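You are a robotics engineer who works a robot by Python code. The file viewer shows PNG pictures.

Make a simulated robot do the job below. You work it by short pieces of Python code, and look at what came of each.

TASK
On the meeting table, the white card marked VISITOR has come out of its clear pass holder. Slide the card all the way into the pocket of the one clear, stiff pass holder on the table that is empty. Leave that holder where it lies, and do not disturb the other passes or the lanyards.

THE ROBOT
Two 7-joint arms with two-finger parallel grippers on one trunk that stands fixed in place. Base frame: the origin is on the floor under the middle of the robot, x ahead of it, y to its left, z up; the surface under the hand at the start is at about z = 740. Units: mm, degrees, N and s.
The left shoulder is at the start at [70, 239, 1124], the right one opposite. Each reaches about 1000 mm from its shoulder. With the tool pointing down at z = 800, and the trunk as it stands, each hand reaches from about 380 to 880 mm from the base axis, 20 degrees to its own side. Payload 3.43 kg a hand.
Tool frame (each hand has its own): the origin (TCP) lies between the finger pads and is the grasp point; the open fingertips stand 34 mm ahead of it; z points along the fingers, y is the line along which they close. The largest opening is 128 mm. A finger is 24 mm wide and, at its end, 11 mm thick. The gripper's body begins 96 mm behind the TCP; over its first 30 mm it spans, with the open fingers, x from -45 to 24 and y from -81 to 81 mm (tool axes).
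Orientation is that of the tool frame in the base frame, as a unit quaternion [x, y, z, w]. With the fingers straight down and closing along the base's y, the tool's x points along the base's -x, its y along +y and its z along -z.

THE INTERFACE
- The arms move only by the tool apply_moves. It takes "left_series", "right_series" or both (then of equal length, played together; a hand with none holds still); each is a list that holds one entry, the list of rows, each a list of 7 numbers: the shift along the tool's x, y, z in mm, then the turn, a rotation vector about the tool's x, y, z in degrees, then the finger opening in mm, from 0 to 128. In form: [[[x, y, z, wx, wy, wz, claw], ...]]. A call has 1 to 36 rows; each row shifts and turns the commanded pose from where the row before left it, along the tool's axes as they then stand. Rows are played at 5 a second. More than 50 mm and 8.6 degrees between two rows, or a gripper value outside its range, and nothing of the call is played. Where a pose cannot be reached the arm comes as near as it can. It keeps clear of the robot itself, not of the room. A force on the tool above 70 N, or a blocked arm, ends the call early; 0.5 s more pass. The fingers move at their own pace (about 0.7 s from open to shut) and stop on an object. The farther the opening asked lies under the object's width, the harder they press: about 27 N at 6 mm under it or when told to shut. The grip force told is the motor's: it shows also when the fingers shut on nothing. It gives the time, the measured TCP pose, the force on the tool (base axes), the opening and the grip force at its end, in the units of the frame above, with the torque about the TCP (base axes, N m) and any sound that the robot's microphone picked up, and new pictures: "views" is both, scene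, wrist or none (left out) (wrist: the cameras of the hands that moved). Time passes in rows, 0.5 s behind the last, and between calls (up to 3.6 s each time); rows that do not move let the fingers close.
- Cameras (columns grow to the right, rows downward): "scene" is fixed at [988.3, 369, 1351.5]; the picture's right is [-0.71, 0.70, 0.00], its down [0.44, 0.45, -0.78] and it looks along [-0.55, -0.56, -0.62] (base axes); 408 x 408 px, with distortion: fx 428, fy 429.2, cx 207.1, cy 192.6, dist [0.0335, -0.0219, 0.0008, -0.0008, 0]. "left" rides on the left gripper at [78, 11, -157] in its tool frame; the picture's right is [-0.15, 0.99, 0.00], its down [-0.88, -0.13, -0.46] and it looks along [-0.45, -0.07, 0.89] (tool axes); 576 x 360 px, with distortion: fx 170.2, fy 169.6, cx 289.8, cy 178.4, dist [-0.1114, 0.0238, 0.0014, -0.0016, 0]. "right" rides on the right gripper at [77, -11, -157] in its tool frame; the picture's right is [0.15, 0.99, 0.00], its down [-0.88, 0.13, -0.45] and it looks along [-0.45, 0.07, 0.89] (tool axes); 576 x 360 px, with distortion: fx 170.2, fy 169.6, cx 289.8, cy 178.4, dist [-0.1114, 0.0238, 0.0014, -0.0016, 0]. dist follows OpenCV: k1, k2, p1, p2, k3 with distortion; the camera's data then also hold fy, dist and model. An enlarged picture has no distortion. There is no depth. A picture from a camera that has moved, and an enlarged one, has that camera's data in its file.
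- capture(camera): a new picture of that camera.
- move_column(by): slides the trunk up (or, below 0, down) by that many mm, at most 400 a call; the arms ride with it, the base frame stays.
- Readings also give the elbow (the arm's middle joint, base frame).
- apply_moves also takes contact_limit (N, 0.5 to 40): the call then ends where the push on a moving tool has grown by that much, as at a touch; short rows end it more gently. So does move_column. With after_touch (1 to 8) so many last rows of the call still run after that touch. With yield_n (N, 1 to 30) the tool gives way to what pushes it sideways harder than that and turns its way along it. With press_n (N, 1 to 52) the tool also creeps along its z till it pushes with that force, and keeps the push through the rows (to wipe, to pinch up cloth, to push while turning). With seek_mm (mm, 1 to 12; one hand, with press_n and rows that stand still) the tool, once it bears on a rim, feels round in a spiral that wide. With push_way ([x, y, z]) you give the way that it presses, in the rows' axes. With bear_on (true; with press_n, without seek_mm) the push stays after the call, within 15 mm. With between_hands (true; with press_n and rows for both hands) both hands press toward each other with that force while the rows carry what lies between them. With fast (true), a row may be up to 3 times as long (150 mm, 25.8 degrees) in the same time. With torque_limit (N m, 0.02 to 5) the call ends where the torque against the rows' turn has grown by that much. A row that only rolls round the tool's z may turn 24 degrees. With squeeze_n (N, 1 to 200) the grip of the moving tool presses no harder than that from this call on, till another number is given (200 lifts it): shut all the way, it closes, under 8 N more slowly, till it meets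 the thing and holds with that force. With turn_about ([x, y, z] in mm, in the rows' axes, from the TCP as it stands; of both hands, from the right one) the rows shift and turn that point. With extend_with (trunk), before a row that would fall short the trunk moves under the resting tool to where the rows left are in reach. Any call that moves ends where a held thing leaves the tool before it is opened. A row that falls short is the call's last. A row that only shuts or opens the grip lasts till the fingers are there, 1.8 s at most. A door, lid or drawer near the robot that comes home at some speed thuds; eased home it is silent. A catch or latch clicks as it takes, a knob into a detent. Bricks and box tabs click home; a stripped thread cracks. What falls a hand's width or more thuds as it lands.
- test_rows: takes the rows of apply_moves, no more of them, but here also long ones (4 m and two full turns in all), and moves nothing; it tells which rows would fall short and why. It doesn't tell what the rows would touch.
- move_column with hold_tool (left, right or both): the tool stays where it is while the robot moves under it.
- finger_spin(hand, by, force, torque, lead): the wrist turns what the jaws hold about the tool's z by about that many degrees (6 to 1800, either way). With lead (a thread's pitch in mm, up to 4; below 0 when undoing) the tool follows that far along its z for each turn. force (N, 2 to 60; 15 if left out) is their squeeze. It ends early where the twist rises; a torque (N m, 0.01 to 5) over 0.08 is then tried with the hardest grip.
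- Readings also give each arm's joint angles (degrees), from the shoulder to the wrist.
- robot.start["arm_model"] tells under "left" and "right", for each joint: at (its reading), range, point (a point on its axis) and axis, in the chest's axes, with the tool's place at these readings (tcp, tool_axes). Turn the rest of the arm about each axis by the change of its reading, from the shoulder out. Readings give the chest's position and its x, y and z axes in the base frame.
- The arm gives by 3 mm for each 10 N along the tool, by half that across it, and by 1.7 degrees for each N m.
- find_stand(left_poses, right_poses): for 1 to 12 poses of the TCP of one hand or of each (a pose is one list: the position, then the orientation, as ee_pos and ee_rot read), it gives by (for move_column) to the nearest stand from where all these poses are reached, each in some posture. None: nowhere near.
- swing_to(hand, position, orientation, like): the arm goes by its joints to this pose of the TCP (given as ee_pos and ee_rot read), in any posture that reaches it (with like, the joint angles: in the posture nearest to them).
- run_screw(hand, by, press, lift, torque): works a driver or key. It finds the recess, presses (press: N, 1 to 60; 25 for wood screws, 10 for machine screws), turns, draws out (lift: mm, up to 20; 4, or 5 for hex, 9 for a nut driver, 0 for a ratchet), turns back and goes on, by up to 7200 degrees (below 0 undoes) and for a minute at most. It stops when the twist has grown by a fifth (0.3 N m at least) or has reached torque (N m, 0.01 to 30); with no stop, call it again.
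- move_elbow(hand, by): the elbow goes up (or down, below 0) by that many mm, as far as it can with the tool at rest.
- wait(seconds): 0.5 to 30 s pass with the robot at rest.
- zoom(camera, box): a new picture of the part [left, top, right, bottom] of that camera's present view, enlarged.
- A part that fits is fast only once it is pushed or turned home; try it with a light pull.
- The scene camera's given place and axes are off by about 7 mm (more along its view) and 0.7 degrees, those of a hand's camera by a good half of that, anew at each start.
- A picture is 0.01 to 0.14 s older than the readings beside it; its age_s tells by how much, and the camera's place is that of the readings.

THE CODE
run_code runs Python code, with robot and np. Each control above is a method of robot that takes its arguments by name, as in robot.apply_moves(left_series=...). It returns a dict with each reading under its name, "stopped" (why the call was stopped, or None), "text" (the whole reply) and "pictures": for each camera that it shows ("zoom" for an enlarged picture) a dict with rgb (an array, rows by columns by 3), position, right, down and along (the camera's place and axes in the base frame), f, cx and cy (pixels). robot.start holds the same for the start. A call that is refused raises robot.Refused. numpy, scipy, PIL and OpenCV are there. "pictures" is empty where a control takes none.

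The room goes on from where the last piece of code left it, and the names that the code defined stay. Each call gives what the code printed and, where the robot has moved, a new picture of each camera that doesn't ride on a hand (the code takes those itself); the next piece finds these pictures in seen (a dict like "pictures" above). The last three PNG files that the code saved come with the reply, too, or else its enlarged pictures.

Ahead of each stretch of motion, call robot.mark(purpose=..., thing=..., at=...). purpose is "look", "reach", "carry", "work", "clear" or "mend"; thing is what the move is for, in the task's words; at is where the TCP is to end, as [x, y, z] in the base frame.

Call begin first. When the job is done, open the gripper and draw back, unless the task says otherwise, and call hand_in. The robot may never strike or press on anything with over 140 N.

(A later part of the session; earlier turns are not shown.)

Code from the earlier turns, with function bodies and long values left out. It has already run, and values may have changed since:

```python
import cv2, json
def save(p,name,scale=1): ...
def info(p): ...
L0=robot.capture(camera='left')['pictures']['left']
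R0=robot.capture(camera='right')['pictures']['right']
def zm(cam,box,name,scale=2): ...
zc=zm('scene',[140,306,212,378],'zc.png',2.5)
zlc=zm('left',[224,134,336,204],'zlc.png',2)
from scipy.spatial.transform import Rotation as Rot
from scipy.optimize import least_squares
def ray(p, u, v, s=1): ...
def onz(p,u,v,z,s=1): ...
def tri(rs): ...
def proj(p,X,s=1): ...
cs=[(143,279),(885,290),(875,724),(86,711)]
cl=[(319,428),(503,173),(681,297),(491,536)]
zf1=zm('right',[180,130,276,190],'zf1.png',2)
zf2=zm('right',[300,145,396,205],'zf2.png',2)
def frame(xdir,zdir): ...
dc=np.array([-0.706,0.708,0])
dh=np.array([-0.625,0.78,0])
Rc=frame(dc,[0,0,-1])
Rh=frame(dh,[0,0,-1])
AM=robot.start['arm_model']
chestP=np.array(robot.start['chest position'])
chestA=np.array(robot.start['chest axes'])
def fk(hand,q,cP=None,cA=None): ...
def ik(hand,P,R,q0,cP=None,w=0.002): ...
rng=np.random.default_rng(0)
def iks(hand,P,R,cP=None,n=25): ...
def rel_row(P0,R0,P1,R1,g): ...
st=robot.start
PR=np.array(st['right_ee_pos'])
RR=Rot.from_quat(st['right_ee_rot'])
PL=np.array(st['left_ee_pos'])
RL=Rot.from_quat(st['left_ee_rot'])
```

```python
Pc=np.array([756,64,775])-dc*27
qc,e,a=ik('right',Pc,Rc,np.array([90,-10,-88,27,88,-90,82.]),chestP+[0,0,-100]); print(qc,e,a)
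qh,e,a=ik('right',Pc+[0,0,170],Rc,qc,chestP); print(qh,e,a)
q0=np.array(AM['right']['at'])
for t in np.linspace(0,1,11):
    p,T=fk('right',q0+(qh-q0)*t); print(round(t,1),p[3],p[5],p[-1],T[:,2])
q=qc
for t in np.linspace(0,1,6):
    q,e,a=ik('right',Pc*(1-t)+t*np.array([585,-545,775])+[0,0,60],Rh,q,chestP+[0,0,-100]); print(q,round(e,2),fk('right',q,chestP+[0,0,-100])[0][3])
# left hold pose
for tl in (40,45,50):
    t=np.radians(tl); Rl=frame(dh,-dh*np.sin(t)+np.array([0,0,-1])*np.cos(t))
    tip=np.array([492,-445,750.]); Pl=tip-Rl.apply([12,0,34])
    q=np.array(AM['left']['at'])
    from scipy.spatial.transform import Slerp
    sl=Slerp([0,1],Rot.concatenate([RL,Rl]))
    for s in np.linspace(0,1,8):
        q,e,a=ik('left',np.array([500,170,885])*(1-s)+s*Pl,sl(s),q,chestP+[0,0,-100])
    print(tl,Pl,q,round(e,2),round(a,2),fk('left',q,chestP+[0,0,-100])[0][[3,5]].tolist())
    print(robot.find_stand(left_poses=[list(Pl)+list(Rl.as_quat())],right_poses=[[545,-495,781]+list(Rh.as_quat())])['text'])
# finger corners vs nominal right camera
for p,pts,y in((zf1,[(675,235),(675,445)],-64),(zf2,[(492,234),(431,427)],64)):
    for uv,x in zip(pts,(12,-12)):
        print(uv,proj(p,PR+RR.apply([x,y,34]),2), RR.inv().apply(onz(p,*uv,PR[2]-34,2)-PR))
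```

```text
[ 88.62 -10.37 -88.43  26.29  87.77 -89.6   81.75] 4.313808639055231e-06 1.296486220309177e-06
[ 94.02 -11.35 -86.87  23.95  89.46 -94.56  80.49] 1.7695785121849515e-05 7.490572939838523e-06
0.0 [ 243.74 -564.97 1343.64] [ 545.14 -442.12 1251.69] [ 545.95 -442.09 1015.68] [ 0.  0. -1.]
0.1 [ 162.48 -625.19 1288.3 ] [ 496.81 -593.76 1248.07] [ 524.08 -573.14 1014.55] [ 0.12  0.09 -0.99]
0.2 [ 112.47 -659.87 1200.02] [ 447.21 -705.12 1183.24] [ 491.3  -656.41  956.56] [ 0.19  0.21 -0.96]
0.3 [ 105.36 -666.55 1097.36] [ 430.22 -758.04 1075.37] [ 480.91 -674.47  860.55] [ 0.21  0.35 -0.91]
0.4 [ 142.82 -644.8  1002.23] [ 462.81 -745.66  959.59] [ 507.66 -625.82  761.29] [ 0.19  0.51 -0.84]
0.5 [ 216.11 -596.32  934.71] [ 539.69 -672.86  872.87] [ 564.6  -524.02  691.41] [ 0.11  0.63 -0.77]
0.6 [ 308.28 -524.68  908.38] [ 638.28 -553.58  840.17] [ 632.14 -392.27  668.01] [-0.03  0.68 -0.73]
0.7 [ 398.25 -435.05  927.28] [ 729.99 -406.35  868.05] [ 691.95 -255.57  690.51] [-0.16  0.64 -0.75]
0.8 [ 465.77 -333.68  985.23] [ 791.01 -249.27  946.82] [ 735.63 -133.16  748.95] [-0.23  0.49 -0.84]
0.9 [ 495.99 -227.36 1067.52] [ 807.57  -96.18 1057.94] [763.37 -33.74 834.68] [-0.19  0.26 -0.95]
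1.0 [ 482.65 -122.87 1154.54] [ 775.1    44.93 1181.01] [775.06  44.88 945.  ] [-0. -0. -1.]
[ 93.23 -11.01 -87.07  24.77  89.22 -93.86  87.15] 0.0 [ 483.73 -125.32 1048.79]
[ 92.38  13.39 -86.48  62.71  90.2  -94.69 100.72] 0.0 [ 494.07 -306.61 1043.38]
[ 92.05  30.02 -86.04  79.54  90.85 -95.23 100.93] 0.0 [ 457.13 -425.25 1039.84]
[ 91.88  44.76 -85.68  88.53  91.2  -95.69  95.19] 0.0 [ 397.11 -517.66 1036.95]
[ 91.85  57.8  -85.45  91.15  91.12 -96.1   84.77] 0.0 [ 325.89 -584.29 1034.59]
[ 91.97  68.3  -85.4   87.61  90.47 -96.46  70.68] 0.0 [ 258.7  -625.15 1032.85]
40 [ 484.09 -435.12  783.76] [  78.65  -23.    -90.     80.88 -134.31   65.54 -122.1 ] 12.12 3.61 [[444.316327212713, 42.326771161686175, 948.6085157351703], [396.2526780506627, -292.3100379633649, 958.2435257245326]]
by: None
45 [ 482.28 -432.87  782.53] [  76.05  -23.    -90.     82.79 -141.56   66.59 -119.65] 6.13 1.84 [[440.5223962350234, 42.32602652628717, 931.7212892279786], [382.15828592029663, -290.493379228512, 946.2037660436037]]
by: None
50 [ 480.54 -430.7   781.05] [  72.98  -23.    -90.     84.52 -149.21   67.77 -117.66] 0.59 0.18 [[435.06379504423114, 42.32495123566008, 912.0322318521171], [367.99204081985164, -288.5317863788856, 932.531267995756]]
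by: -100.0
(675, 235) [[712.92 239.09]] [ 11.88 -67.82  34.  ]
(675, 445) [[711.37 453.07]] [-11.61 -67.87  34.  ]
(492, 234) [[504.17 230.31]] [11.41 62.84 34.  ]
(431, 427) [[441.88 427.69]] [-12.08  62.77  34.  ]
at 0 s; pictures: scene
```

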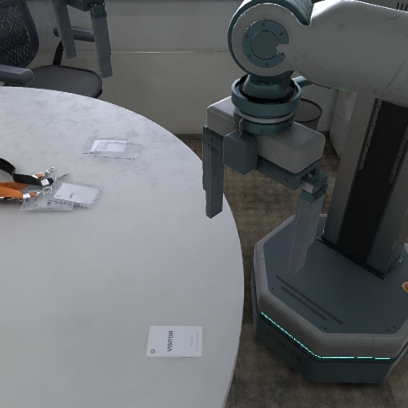

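```python
zlf1=zm('left',[185,145,281,205],'zlf1.png',2)
zlf2=zm('left',[310,130,406,190],'zlf2.png',2)
zrf=zm('right',[150,120,430,260],'zrf.png',2)
import inspect
print([m for m in dir(robot) if not m.startswith('_')])
```

```text
zlf1.png {'position': [588.3, 138.3, 1141.9], 'right': [0.1473, 0.9891, -0.0001], 'down': [0.8809, -0.1312, 0.4547], 'along': [0.4498, -0.067, -0.8906], 'f': 969.0, 'cx': 624.9, 'cy': 200.5, 'age_s': 0.047} (358, 576, 3)
zlf2.png {'position': [588.3, 138.3, 1141.9], 'right': [0.1473, 0.9891, -0.0001], 'down': [0.8809, -0.1312, 0.4547], 'along': [0.4498, -0.067, -0.8906], 'f': 942.9, 'cx': -112.5, 'cy': 289.4, 'age_s': 0.047} (358, 576, 3)
zrf.png {'position': [471.9, -455.8, 1169.5], 'right': [-0.1462, 0.9892, -0.0003], 'down': [0.8812, 0.1304, 0.4544], 'along': [0.4495, 0.0662, -0.8908], 'f': 317.8, 'cx': 285.7, 'cy': 155.1, 'age_s': 0.016} (358, 576, 3)
['Refused', 'start']
at 0 s; pictures: zlf1.png, zlf2.png, zrf.png
```

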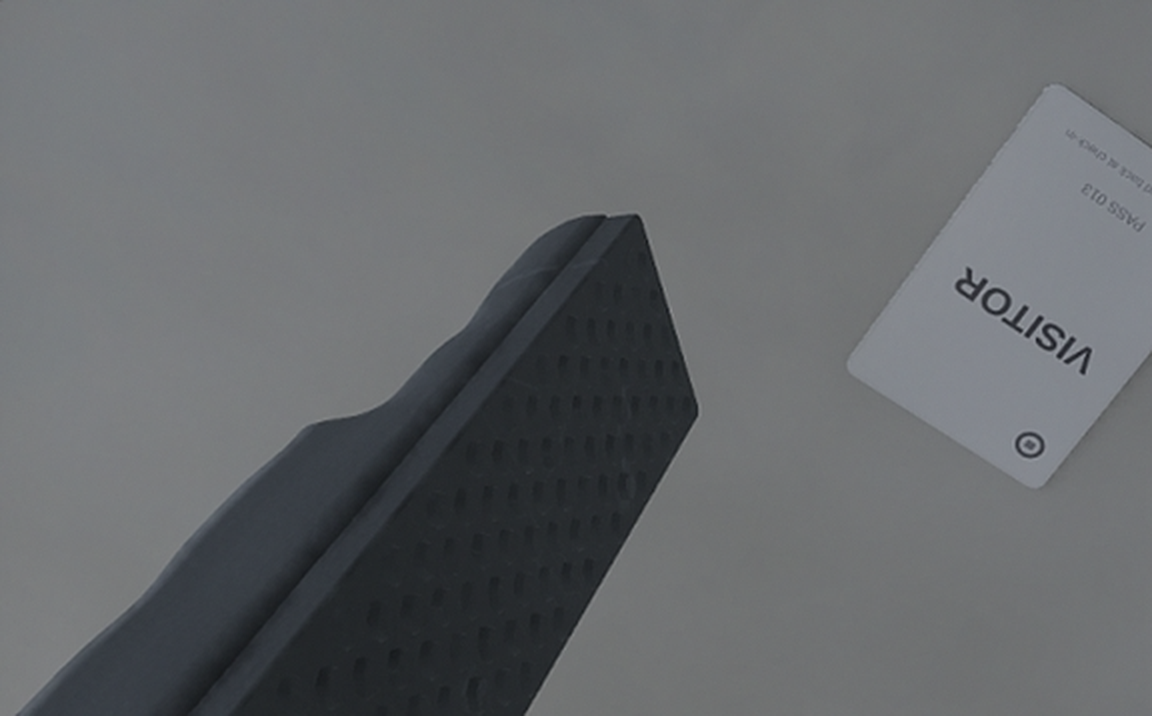

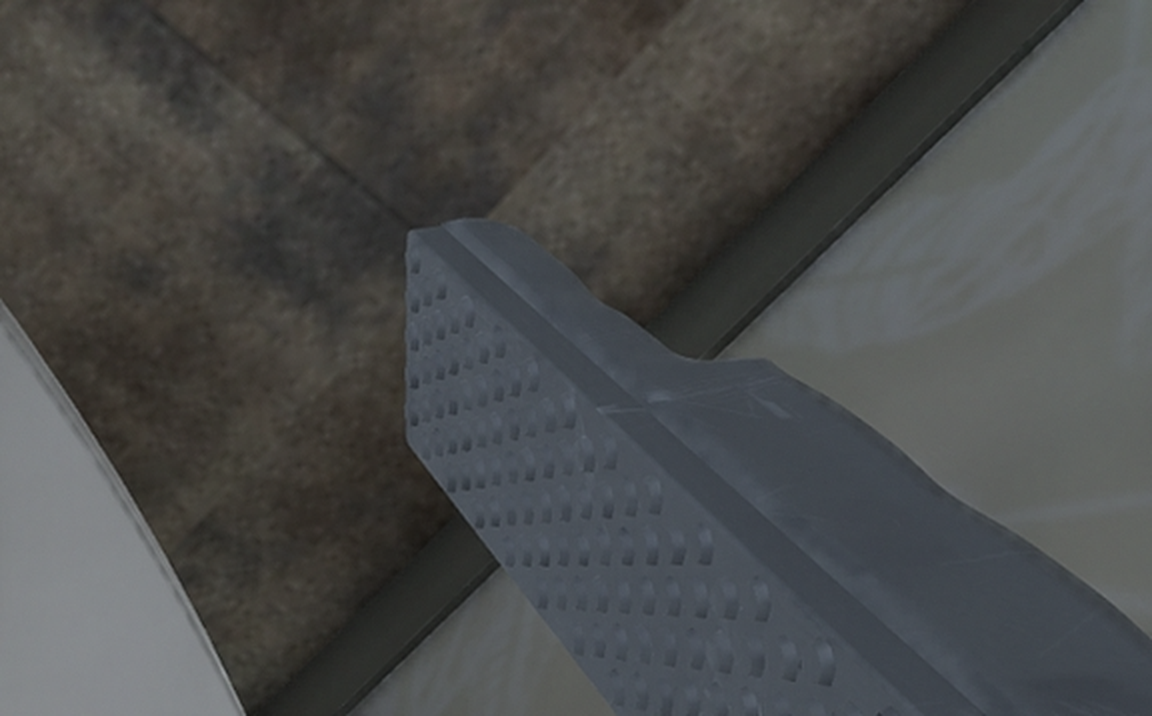

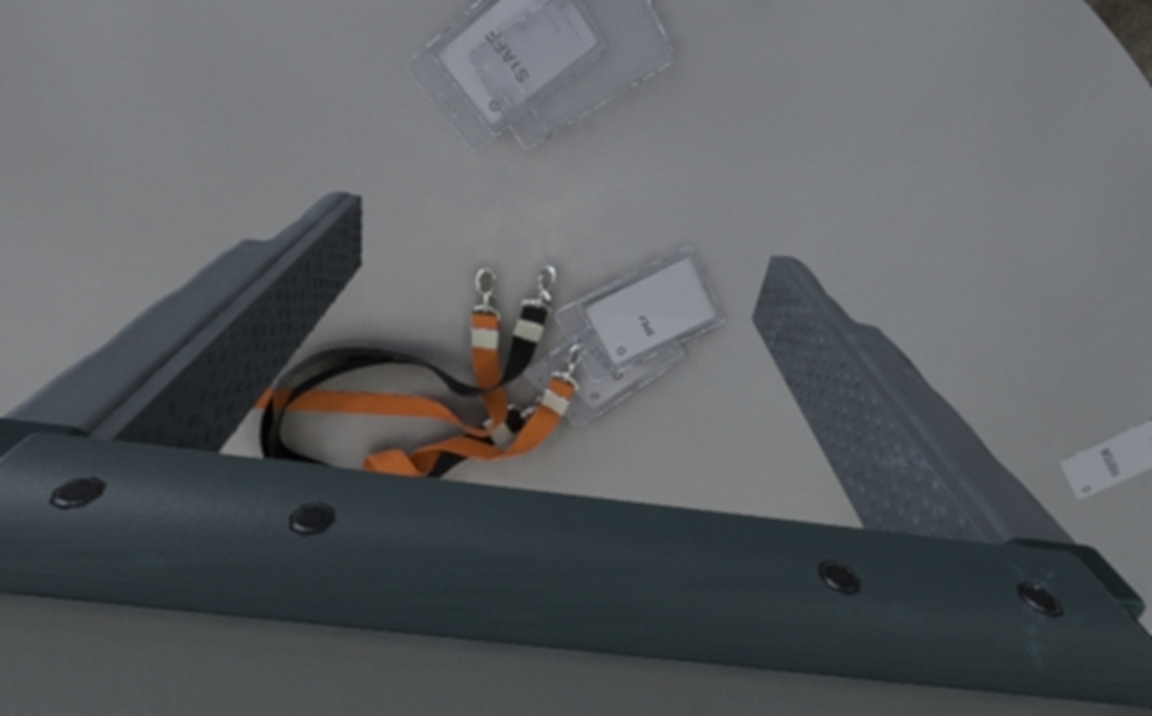

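```python
zrc=zm('right',[378,185,474,245],'zrc.png',2)
for n,uv in (('clip1',(485,267)),('clip2',(548,265)),('speaker',(692,245)),('speaker2',(725,325)),('loop',(350,350)),('loop2',(265,410))):
    print(n,onz(zrf,*uv,745,2))
def smooth(n):
    s=np.linspace(0,1,n+1); return s*s*(3-2*s)
def rows_path(P0,R0,poses,gs):
    rows=[];P=np.array(P0,float);R=R0
    for (P1,R1),g in zip(poses,gs):
        rows.append([float(v) for v in rel_row(P,R,P1,R1,g)]);P=np.array(P1,float);R=R1
    return rows
def rows_to(P0,R0,P1,R1,g0,g1,n=None,ease=True):
    P0=np.array(P0,float);P1=np.array(P1,float)
    if n is None: n=int(max(2,np.ceil(np.linalg.norm(P1-P0)/28),np.ceil(np.degrees((R0.inv()*R1).magnitude())/5)))
    s=(smooth(n) if ease else np.linspace(0,1,n+1))[1:]; sl=Slerp([0,1],Rot.concatenate([R0,R1]))
    return rows_path(P0,R0,[(P0+(P1-P0)*t,sl(min(t,1))) for t in s],[g0+(g1-g0)*t for t in s])
def pose(r,h): return np.array(r[h+'_ee_pos'],float),Rot.from_quat(r[h+'_ee_rot'])
def show(r,hs=('left','right')):
    print('t',r.get('time_s'),'stopped',r['stopped'],'chest',r.get('chest position'))
    for h in hs:
        if h+'_ee_pos' not in r: continue
        P,R=pose(r,h); M=R.as_matrix()
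        print(' ',h,P,'x',np.round(M[:,0],4).tolist(),'z',np.round(M[:,2],4).tolist(),'F',r[h+'_ft_force'],'T',r[h+'_ft_torque'],'w',r[h+'_gripper_width'],r[h+'_gripper_force'],'q',r[h+'_joint angles'])
for az,tl in ((-72,45),(-72,50),(-65,50),(-80,45),(-60,55)):
    h=np.array([np.cos(np.radians(az)),np.sin(np.radians(az)),0]);t=np.radians(tl)
    Rl=frame(-h,h*np.sin(t)+np.array([0,0,-1])*np.cos(t)); Pl=np.array([500,-455,750.])-Rl.apply([12,0,34])
    q=np.array(AM['left']['at']); sl=Slerp([0,1],Rot.concatenate([RL,Rl]))
    for s in np.linspace(0,1,8): q,e,a=ik('left',np.array([500,170,885])*(1-s)+s*Pl,sl(s),q,chestP+[0,0,-100])
    print(az,tl,Pl,q,round(e,2),robot.find_stand(left_poses=[list(Pl)+list(Rl.as_quat())],right_poses=[[545,-495,781]+list(Rh.as_quat())])['text'])
rowsL=rows_to(PL,RL,[490,170,985],RL,128,128)
print(robot.test_rows(left_series=[rowsL])['text'])
```

```text
zrc.png {'position': [471.9, -455.8, 1169.5], 'right': [-0.1462, 0.9892, -0.0003], 'down': [0.8812, 0.1304, 0.4544], 'along': [0.4495, 0.0662, -0.8908], 'f': 819.1, 'cx': -439.1, 'cy': -19.6, 'age_s': 0.016} (358, 576, 3)
clip1 [ 660.16 -491.72  745.  ]
clip2 [ 651.93 -446.78  745.  ]
speaker [ 621.63 -347.33  745.  ]
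speaker2 [ 681.15 -307.62  745.  ]
loop [ 745.04 -589.21  745.  ]
loop2 [ 812.55 -658.33  745.  ]
-72 45 [ 495.19 -440.21  782.53] [  83.48  -21.08  -95.11   76.   -120.07   46.58 -143.7 ] 0.0 by: -100.0
-72 50 [ 494.34 -437.57  781.05] [  82.49  -18.96  -96.73   79.69 -127.73   42.42 -137.28] 0.0 by: -200.0
-65 50 [ 492.25 -438.39  781.05] [  83.5   -20.64  -98.16   81.17 -134.59   47.3  -124.55] 0.0 by: -200.0
-80 45 [ 497.3  -439.68  782.53] [  81.35  -20.04  -92.23   73.23 -111.55   45.   -160.67] 0.0 by: -100.0
-60 55 [ 489.52 -436.84  779.33] [  82.4   -20.62 -100.31   84.68 -147.05   50.14 -110.98] 0.0 by: -100.0
every row is in reach
at 0 s; pictures: scene, zrc.png
```

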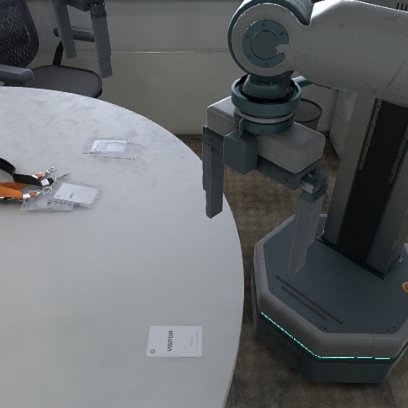

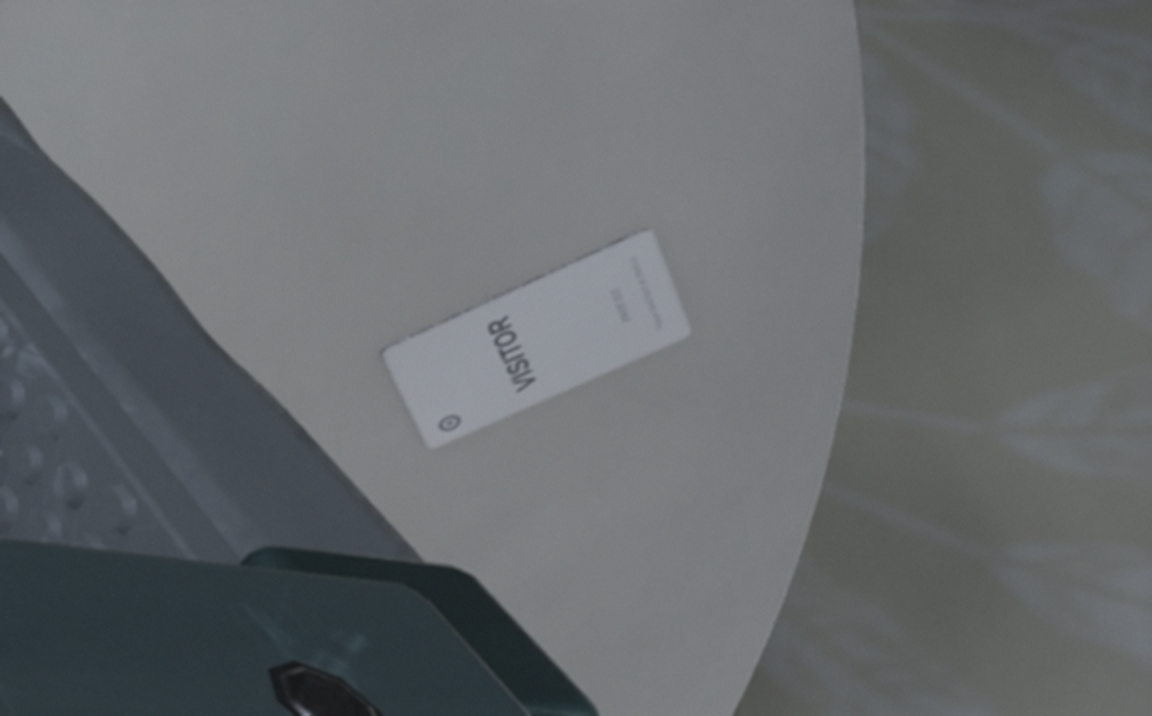

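```python
print([onz(L0,*uv,0,2) for uv in ((668,383),(860,190),(1050,0))])
print([onz(R0,*uv,0,2) for uv in ((905,342),(1150,222))])
for P in ([490,170,985],[480,120,985]):
    q,e,a=ik('left',np.array(P),RL,np.array(AM['left']['at'])); print(q,fk('left',q)[0][3])
```

```text
[array([1329.3 ,  379.45,    0.  ]), array([ 688.49, 1050.67,    0.  ]), array([ 303.97, 1423.04,    0.  ])]
[array([789.86, 962.57,   0.  ]), array([ 240.82, 1517.74,    0.  ])]
[ 99.51  40.99 -85.47 121.7  -78.08  95.33 -98.45] [ 409.68  496.23 1183.22]
[ 99.87  34.24 -85.66 121.46 -77.73  94.12 -92.03] [ 436.67  453.93 1190.03]
at 0 s; pictures: none, as the robot has not moved
```

```python
PLs=np.array([480,160,985.])
robot.mark(purpose='clear',thing='way to the VISITOR card',at=PLs.tolist())
r=robot.apply_moves(left_series=[rows_to(PL,RL,PLs,RL,128,18)]); show(r); r_L1=r
zl_b=None
Pover=Pc+[0,0,185]
robot.mark(purpose='reach',thing='VISITOR card',at=Pc.tolist())
try:
    r=robot.swing_to(hand='right',position=Pover.tolist(),orientation=Rc.as_quat().tolist(),like=qh.tolist()); show(r); print(r['text'])
except robot.Refused as ex: print('refused',ex)
```

```text
t 2.6 stopped None chest [4.4, -0.5, 1122.9]
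  left [479.1 158.4 986.1] x [-1.0, 0.0, 0.004] z [-0.004, 0.0, -1.0] F [0.6, -0.1, -0.4] T [0.0, -0.01, 0.01] w 17.8 0.0 q [99.1, 40.0, -83.8, 124.0, -77.4, 95.9, -94.9]
  right [ 550.2 -444.  1012.8] x [-1.0, 0.0, 0.002] z [-0.002, 0.0, -1.0] F [0.2, -0.2, 0.7] T [0.02, -0.01, 0.01] w 128.1 0.1 q [-32.3, 128.7, 25.0, 102.9, 119.7, -71.3, 27.1]
t 11.0 stopped None chest [5.0, 2.5, 1124.6]
  left [477.8 160.4 987.2] x [-1.0, 0.0, 0.004] z [-0.004, -0.002, -1.0] F [0.1, 0.0, -0.3] T [0.0, -0.02, -0.03] w 17.8 0.1 q [99.2, 40.0, -83.8, 124.3, -77.4, 95.9, -94.7]
  right [778.4  46.8 958.8] x [-0.7068, 0.7075, -0.0008] z [-0.0008, -0.0018, -1.0] F [-0.7, -0.6, 0.7] T [-0.01, 0.0, 0.0] w 128.1 0.1 q [95.0, -11.7, -84.7, 23.4, 88.0, -96.1, 80.2]
time_s: 11.0
left_ee_pos: [477.8, 160.4, 987.2]
left_ee_rot: [0.0, 1.0, -0.001, -0.002]
left_ft_force: [0.1, 0.0, -0.3]
left_ft_torque: [0.0, -0.02, -0.03]
left_gripper_width: 17.8
left_gripper_force: 0.1
left_joint angles: [99.2, 40.0, -83.8, 124.3, -77.4, 95.9, -94.7]
left_elbow: [414.3, 491.1, 1184.0]
right_ee_pos: [778.4, 46.8, 958.8]
right_ee_rot: [0.383, 0.924, -0.001, 0.0]
right_ft_force: [-0.7, -0.6, 0.7]
right_ft_torque: [-0.01, 0.0, 0.0]
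right_gripper_width: 128.1
right_gripper_force: 0.1
right_joint angles: [95.0, -11.7, -84.7, 23.4, 88.0, -96.1, 80.2]
right_elbow: [481.3, -121.7, 1164.5]
trunk travel left (down, up): [-604.0, 336.0]
chest position: [5.0, 2.5, 1124.6]
chest axes: [[1.0, 0.0, -0.0047], [0.0, 1.0, -0.0014], [0.0047, 0.0014, 1.0]]
at 11 s; pictures: scene
```

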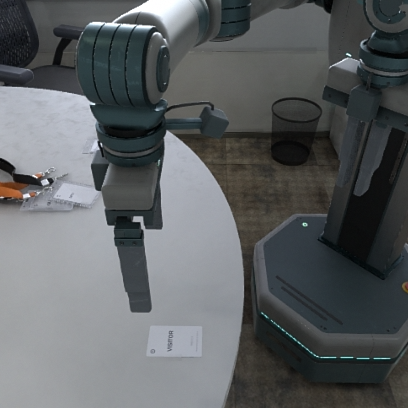

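```python
r_over=r
R1=robot.capture(camera='right')['pictures']['right']; save(R1,'R1.png',2)
def zoom_at(cam,X,name,w=96,scale=2,full=None):
    full=full or robot.capture(camera=cam)['pictures'][cam]
    H,W=full['rgb'].shape[:2]; h=w*H/W
    u,v=proj(full,X)[0]; u=np.clip(u,w/2,W-w/2); v=np.clip(v,h/2,H-h/2)
    return zm(cam,[int(round(u-w/2)),int(round(v-h/2)),int(round(u+w/2)),int(round(v+h/2))],name,scale)
def zm(cam,box,name,scale=2):
    p=robot.zoom(camera=cam,box=box)['pictures']['zoom']
    if name: save(p,name,scale)
    return p
c1=zoom_at('right',[757,66,741],'c1.png',112)
l1=zoom_at('left',[757,66,741],'l1.png',96)
print(info(c1))
```

```text
{'position': [716.3, 93.4, 1116.2], 'right': [0.5951, 0.8037, -0.003], 'down': [0.7157, -0.5283, 0.4569], 'along': [0.3655, -0.274, -0.8896], 'f': 809.1, 'cx': 280.9, 'cy': 479.7, 'age_s': 0.023}
at 11 s; pictures: R1.png, c1.png, l1.png
```

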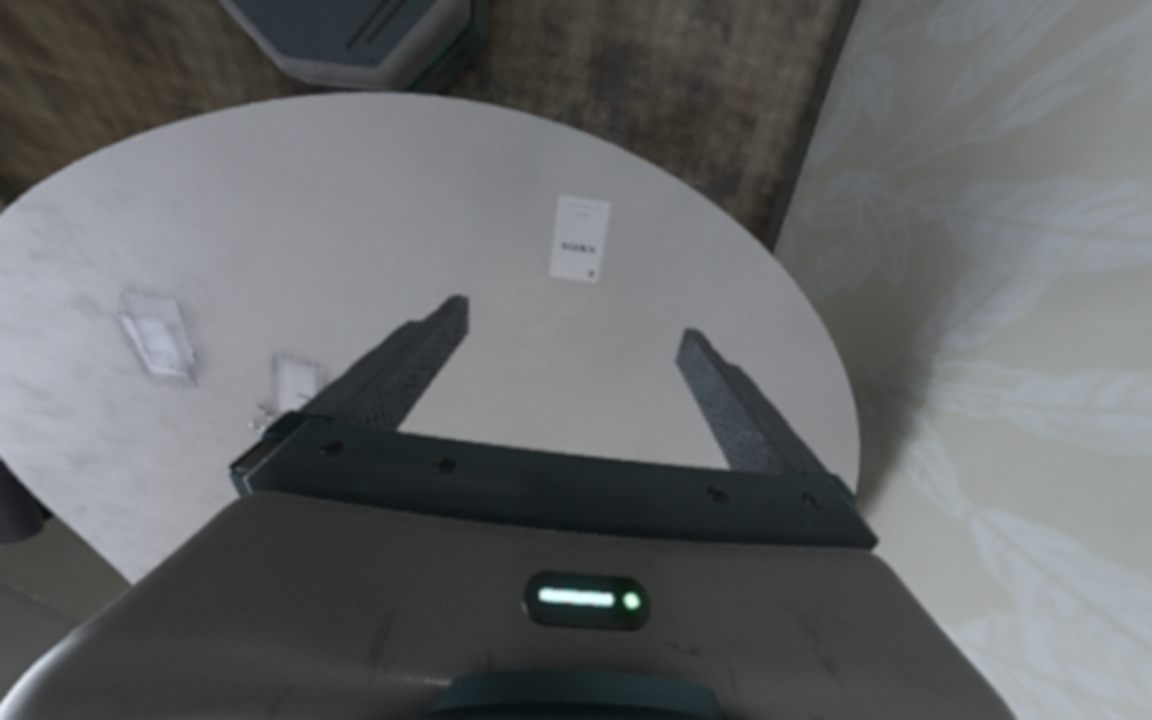

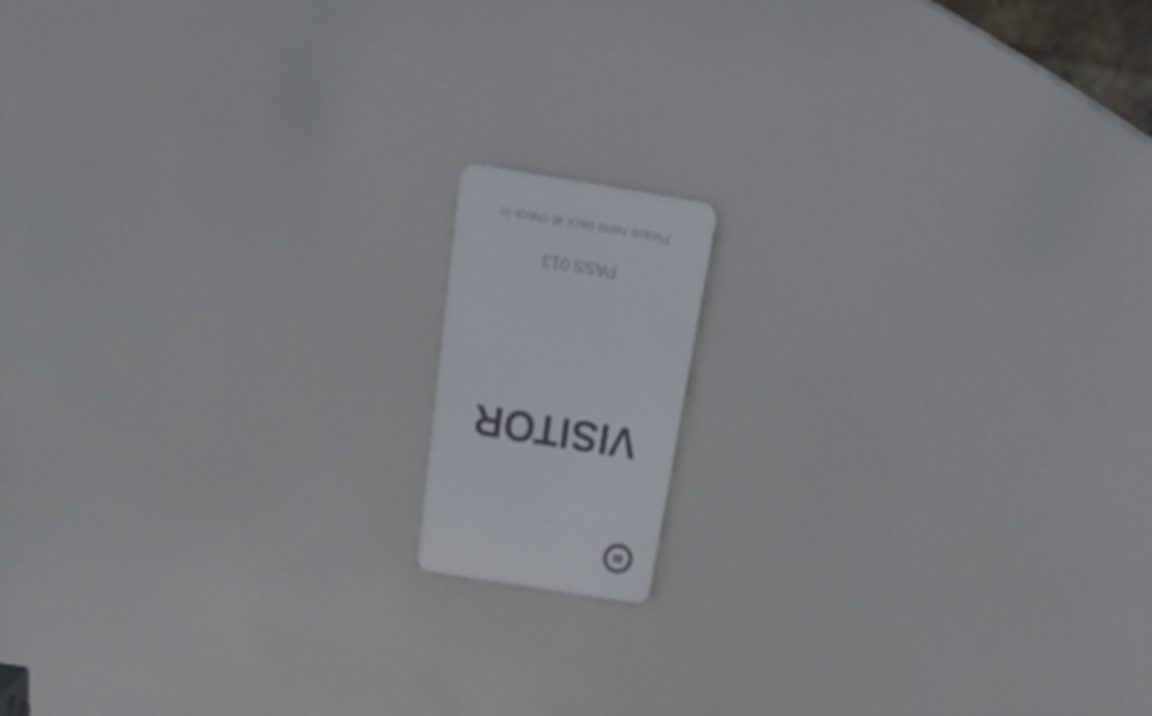

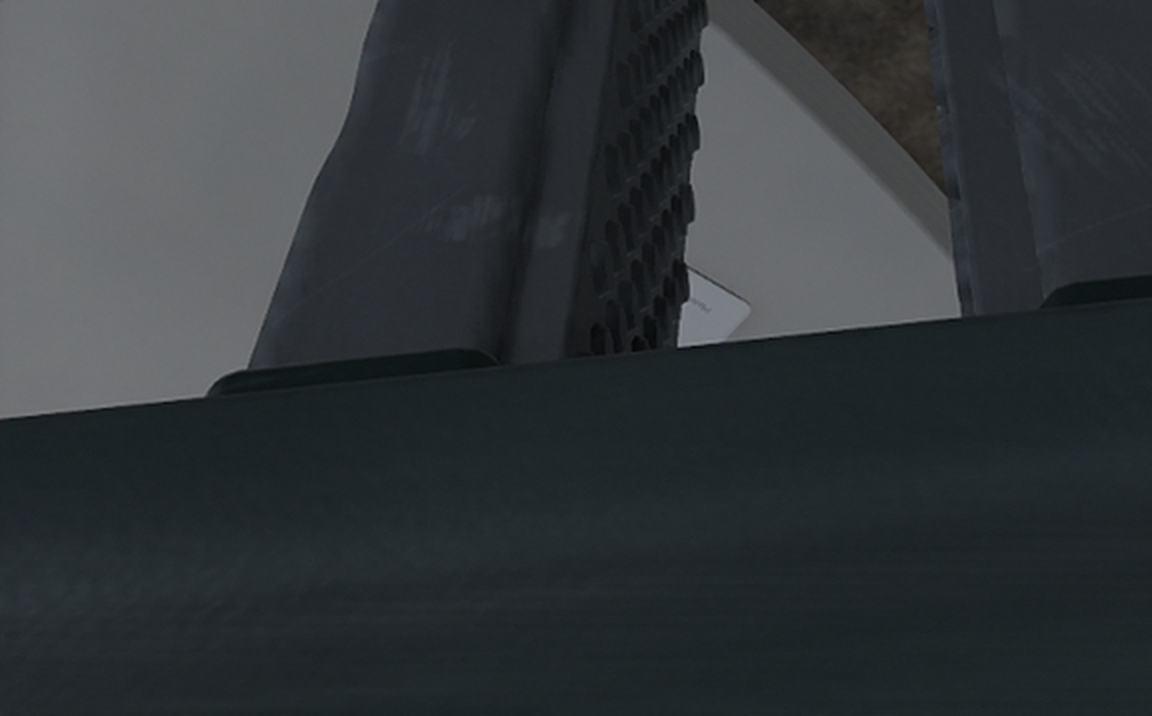

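```python
from scipy.ndimage import map_coordinates, gaussian_filter1d
def edge_pts(p,a,b,half=5,sign=0,t0=.12,t1=.88,n=30,ch=2):
    im=np.asarray(p['rgb'],float); im=im[...,ch] if ch is not None else im.mean(2)
    a=np.array(a,float);b=np.array(b,float);d=(b-a)/np.linalg.norm(b-a);nn=np.array([-d[1],d[0]])
    ss=np.arange(-half,half+.01,.1);out=[]
    for t in np.linspace(t0,t1,n):
        c=a+(b-a)*t
        pr=np.mean([map_coordinates(im,[(c[1]+k*d[1]+ss*nn[1]),(c[0]+k*d[0]+ss*nn[0])],order=1) for k in (-2,-1,0,1,2)],0)
        g=gaussian_filter1d(pr,8,order=1,mode='nearest'); g=np.abs(g) if sign==0 else g*sign
        out.append(c+nn*ss[np.argmax(g)])
    return np.array(out)
def fitline(P):
    v=cv2.fitLine(P.astype(np.float32),cv2.DIST_HUBER,0,.01,.01).ravel(); return v[2:].astype(float),v[:2].astype(float)
def inter(l1,l2):
    t=np.linalg.solve(np.stack([l1[1],-l2[1]],1),l2[0]-l1[0]); return l1[0]+t[0]*l1[1]
def quad(p,cs,s=1,half=5):
    cs=(np.array(cs,float)+.5)/s-.5; ctr=cs.mean(0); L=[]
    for i in range(4):
        a,b=cs[i],cs[(i+1)%4]; d=b-a; sg=np.sign(np.array([-d[1],d[0]])@(ctr-a))
        L.append(fitline(edge_pts(p,a,b,half,sg)))
    return np.array([inter(L[i-1],L[i]) for i in range(4)])
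def rect_report(p,Q,z):
    P=np.array([onz(p,*a,z) for a in Q]); d=(P[1]-P[0]+P[2]-P[3]); 
    print('sides',np.linalg.norm(P-np.roll(P,-1,0),axis=1),'ctr',P.mean(0),'ang',round(np.degrees(np.arctan2(d[1],d[0])),2)); return P
Qc1=quad(c1,[(417,570),(462,162),(718,203),(648,603)],2); rect_report(c1,Qc1,741)
Qzc=quad(zc,cs,2.5); rect_report(zc,Qzc,741)
Qzlc=quad(zlc,cl,2); rect_report(zlc,Qzlc,741)
Qzrc=quad(zrc,[(381,351),(651,228),(692,334),(430,450)],2,3); rect_report(zrc,Qzrc,741)
h1=zoom_at('right',[510,-455,745],'h1.png',96)
h1l=zoom_at('left',[510,-455,745],'h1l.png',96)
```

```text
sides [85.72 54.23 85.76 54.18] ctr [757.44  60.79 741.  ] ang 134.82
sides [85.77 54.34 85.78 54.39] ctr [753.84  57.05 741.  ] ang 134.64
sides [86.07 54.5  86.11 54.5 ] ctr [757.25  65.72 741.  ] ang 134.66
sides [85.75 53.89 85.68 54.14] ctr [760.45  62.68 741.  ] ang 134.82
at 11 s; pictures: h1.png, h1l.png
```

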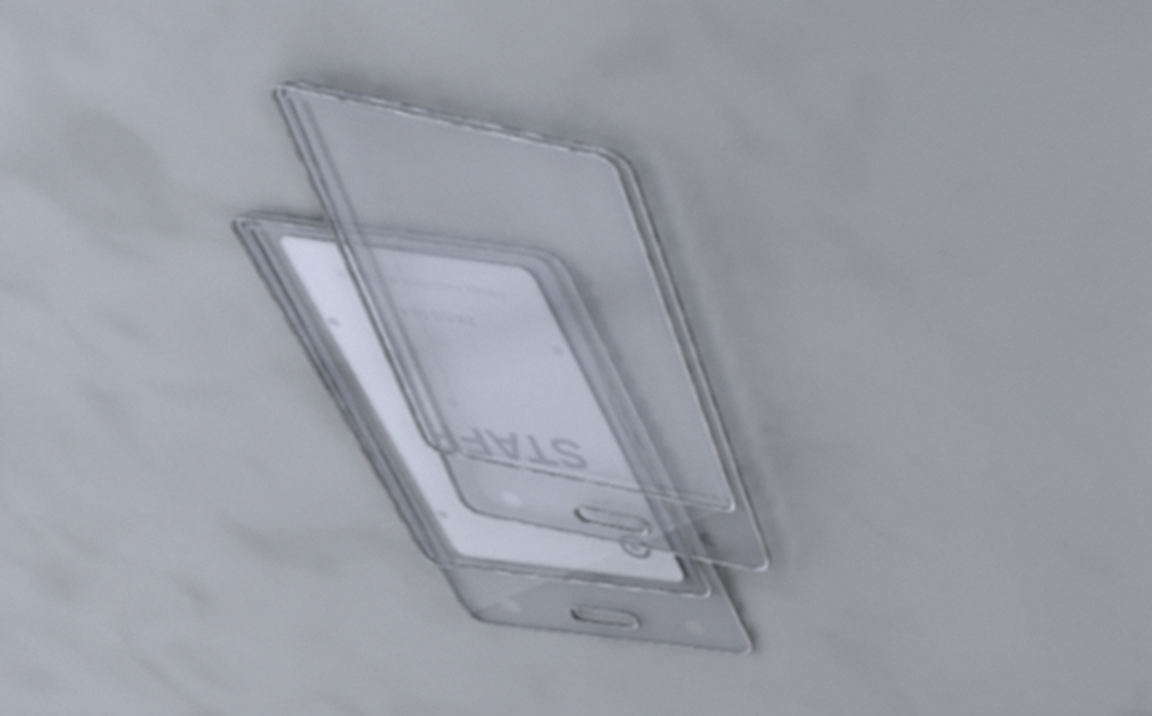

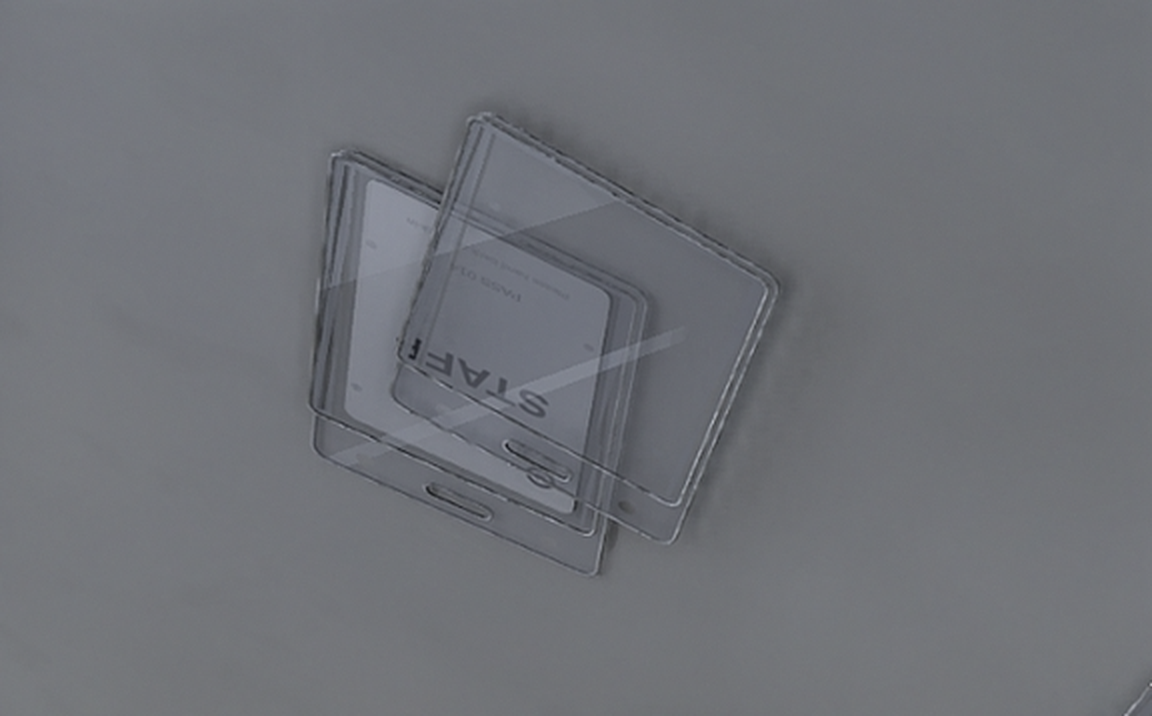

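```python
a=np.radians(134.8); dc=np.array([np.cos(a),np.sin(a),0]); Rc=frame(dc,[0,0,-1])
Pc=np.array([759.2,62.6,774])-27*dc
robot.mark(purpose='reach',thing='VISITOR card',at=Pc.tolist())
r=robot.move_column(by=-110); show(r)
P,R=pose(r,'right')
rows=rows_to(P,R,Pc+[0,0,10],Rc,128,66,n=6)
print(robot.test_rows(right_series=[rows])['text'])
r=robot.apply_moves(right_series=[rows]); show(r); print(Pc+[0,0,10])
r_c2=r
P,R=pose(r,'right')
c2=zoom_at('right',P+R.apply([25,0,40]),'c2.png',150)
s2=zoom_at('scene',[770,50,750],'s2.png',68,2.5)
```

```text
t 13.0 stopped None chest [5.5, 1.7, 1014.6]
  left [479.2 160.3 877.4] x [-1.0, 0.0, 0.004] z [-0.004, -0.002, -1.0] F [-0.2, 0.2, -0.4] T [0.03, -0.03, -0.01] w 17.8 0.0 q [99.3, 40.0, -83.9, 124.1, -77.4, 95.9, -94.8]
  right [778.2  47.3 849.9] x [-0.7068, 0.7075, -0.0008] z [-0.0008, -0.0018, -1.0] F [0.1, -0.9, 0.3] T [-0.02, 0.01, 0.0] w 128.1 0.0 q [95.9, -11.5, -88.9, 23.7, 92.3, -95.0, 80.3]
every row is in reach
t 15.5 stopped None chest [5.6, 1.6, 1014.5]
  left [478.2 161.2 877.7] x [-1.0, 0.0, 0.004] z [-0.004, -0.002, -1.0] F [0.1, -0.3, 0.7] T [-0.01, -0.06, -0.02] w 17.8 0.1 q [99.2, 40.0, -83.9, 124.1, -77.4, 95.8, -94.8]
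  right [774.2  39.6 784.4] x [-0.7036, 0.7106, 0.0] z [0.0, 0.0, -1.0] F [-0.1, 0.0, -0.3] T [-0.01, -0.01, -0.03] w 66.1 0.2 q [90.5, -7.4, -88.9, 32.5, 89.1, -90.7, 85.1]
[778.23  43.44 784.  ]
at 16 s; pictures: scene, c2.png, s2.png
```

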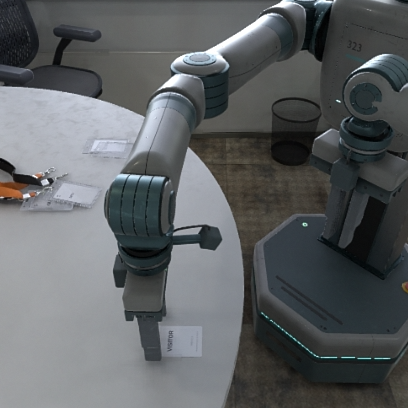

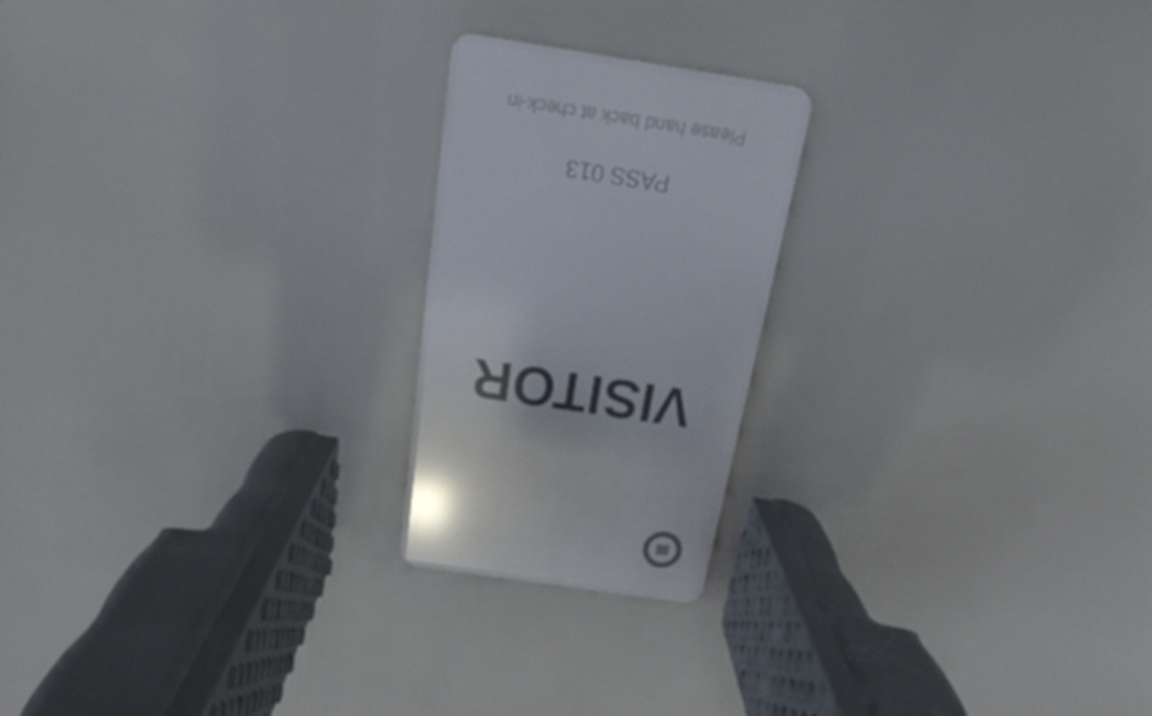

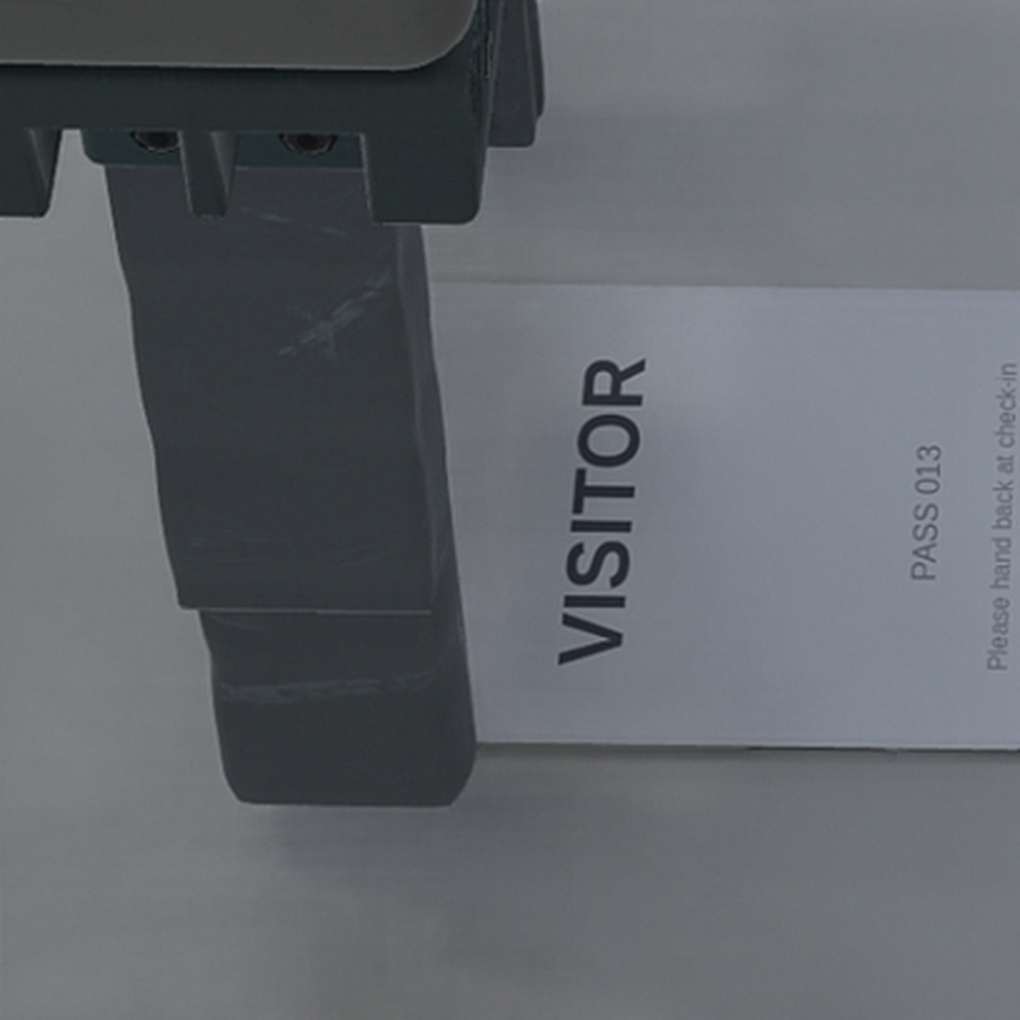

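```python
def camR(p):
    M=np.stack([p['right'],p['down'],p['along']],1); return Rot.from_matrix(M)
def cam_in_tool(p,r,h):
    P,R=pose(r,h); return R.inv().apply(np.array(p['position'])-P), R.inv()*camR(p)
samples={'right':[(R0,st),(c1,r_over),(c2,r_c2)],'left':[(L0,st),(l1,r_over),(robot.capture(camera='left')['pictures']['left'],r_c2)]}
for h in samples:
    for p,rr in samples[h]:
        t,Rm=cam_in_tool(p,rr,h); print(h,t,np.round(Rm.as_matrix().T.ravel(),4).tolist())
Qc2=quad(c2,[(402,564),(453,31),(814,88),(703,604)],2); Pq=rect_report(c2,Qc2,741)
P,R=pose(r_c2,'right')
print('card in tool',R.inv().apply(Pq-P))
for uv in ((338,437),(753,497),(722,623)):
    print(R.inv().apply(onz(c2,*uv,P[2]-34,2)-P))
f1=zoom_at('right',P+R.apply([0,0,34]),'f1.png',100)
```

```text
right [  78.4  -12.3 -156.7] [0.1462, 0.9893, 0.0003, -0.8812, 0.1304, -0.4544, -0.4495, 0.0662, 0.8908]
right [  76.74  -11.29 -157.44] [0.148, 0.989, 0.0011, -0.8799, 0.1321, -0.4564, -0.4515, 0.0666, 0.8898]
right [  78.15  -11.56 -156.6 ] [0.1462, 0.9893, 0.0003, -0.8793, 0.1301, -0.4582, -0.4533, 0.0667, 0.8888]
left [  78.81   11.1  -156.44] [-0.1473, 0.9891, -0.0002, -0.88, -0.1312, -0.4565, -0.4516, -0.067, 0.8897]
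left [  77.63   12.99 -157.22] [-0.1456, 0.9893, -0.0002, -0.8801, -0.1296, -0.4568, -0.452, -0.0663, 0.8896]
left [  76.13    9.89 -156.22] [-0.1457, 0.9893, -0.0002, -0.8804, -0.1298, -0.4561, -0.4513, -0.0663, 0.8899]
sides [86.13 54.58 86.25 53.88] ctr [755.67  61.73 741.  ] ang 134.98
card in tool [[-14.26 -24.34  43.4 ]
 [ 71.87 -25.09  43.4 ]
 [ 71.85  29.49  43.4 ]
 [-14.4   29.54  43.4 ]]
[ 10.83 -36.04  34.  ]
[10.53 32.49 34.  ]
[-13.08  32.33  34.  ]
at 16 s; pictures: f1.png
```

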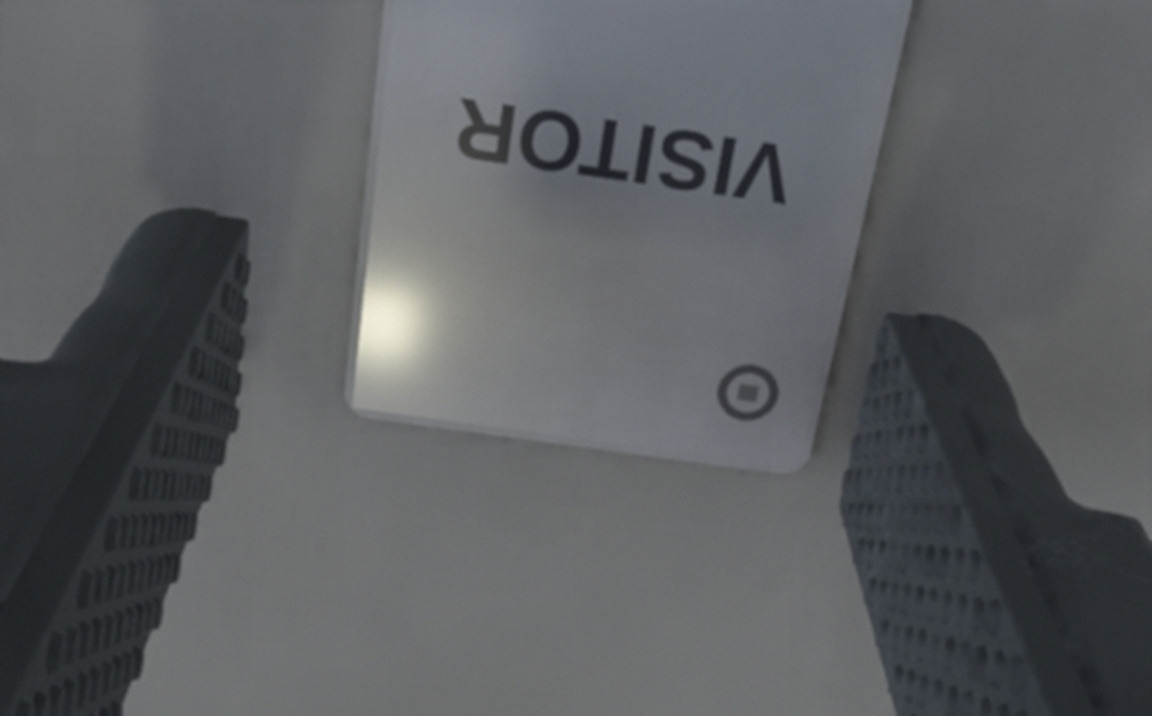

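```python
rows=[[1.0,1.5,2,0,0,0,66],[1.0,1.5,2,0,0,0,66],[0.7,1.0,2,0,0,0,66]]+[[0,0,0.6,0,0,0,66]]*12
r=robot.apply_moves(right_series=[rows],contact_limit=2.5); show(r,['right']); print(r['text'][:300])
r=robot.wait(seconds=0.5); show(r,['right']); r_c3=r
P,R=pose(r,'right')
f2=zoom_at('right',P+R.apply([0,0,34]),'f2.png',100); print(info(f2))
s3=zoom_at('scene',[785,65,745],'s3.png',68,2.5)
```

```text
t 18.8 stopped stopped in row 14 (right hand): the force on the tool changed by as much as was asked; the commanded pose now lies on the row's line, as far along as the tool got chest [5.5, 1.6, 1014.5]
  right [777.4  46.2 773.8] x [-0.7036, 0.7106, 0.0] z [0.0, 0.0, -1.0] F [-0.5, -1.4, 1.7] T [0.01, -0.03, -0.04] w 65.9 0.1 q [89.6, -9.4, -88.8, 28.9, 88.5, -90.1, 83.4]
time_s: 18.8
left_ee_pos: [478.3, 161.4, 877.5]
left_ee_rot: [0.0, 1.0, -0.001, -0.002]
left_ft_force: [0.0, 1.0, -0.6]
left_ft_torque: [-0.02, 0.0, 0.02]
left_gripper_width: 17.8
left_gripper_force: 0.1
left_joint angles: [99.2, 40.0, -83.9, 124.1, -77.4, 95.8, -94.8]
left_elbow: [416.0, 491.3, 107
t 19.3 stopped None chest [5.6, 1.7, 1014.5]
  right [777.4  46.6 773.8] x [-0.7036, 0.7106, 0.0] z [0.0, 0.0, -1.0] F [0.1, -0.4, -0.2] T [0.01, 0.0, 0.0] w 65.6 0.1 q [89.6, -9.4, -88.8, 28.9, 88.5, -90.1, 83.4]
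{'position': [713.9, 93.0, 930.3], 'right': [0.5976, 0.8018, -0.0007], 'down': [0.7134, -0.5313, 0.4571], 'along': [0.3661, -0.2735, -0.8894], 'f': 947.7, 'cx': 280.6, 'cy': 258.7, 'age_s': 0.035}
at 19 s; pictures: scene, f2.png, s3.png
```

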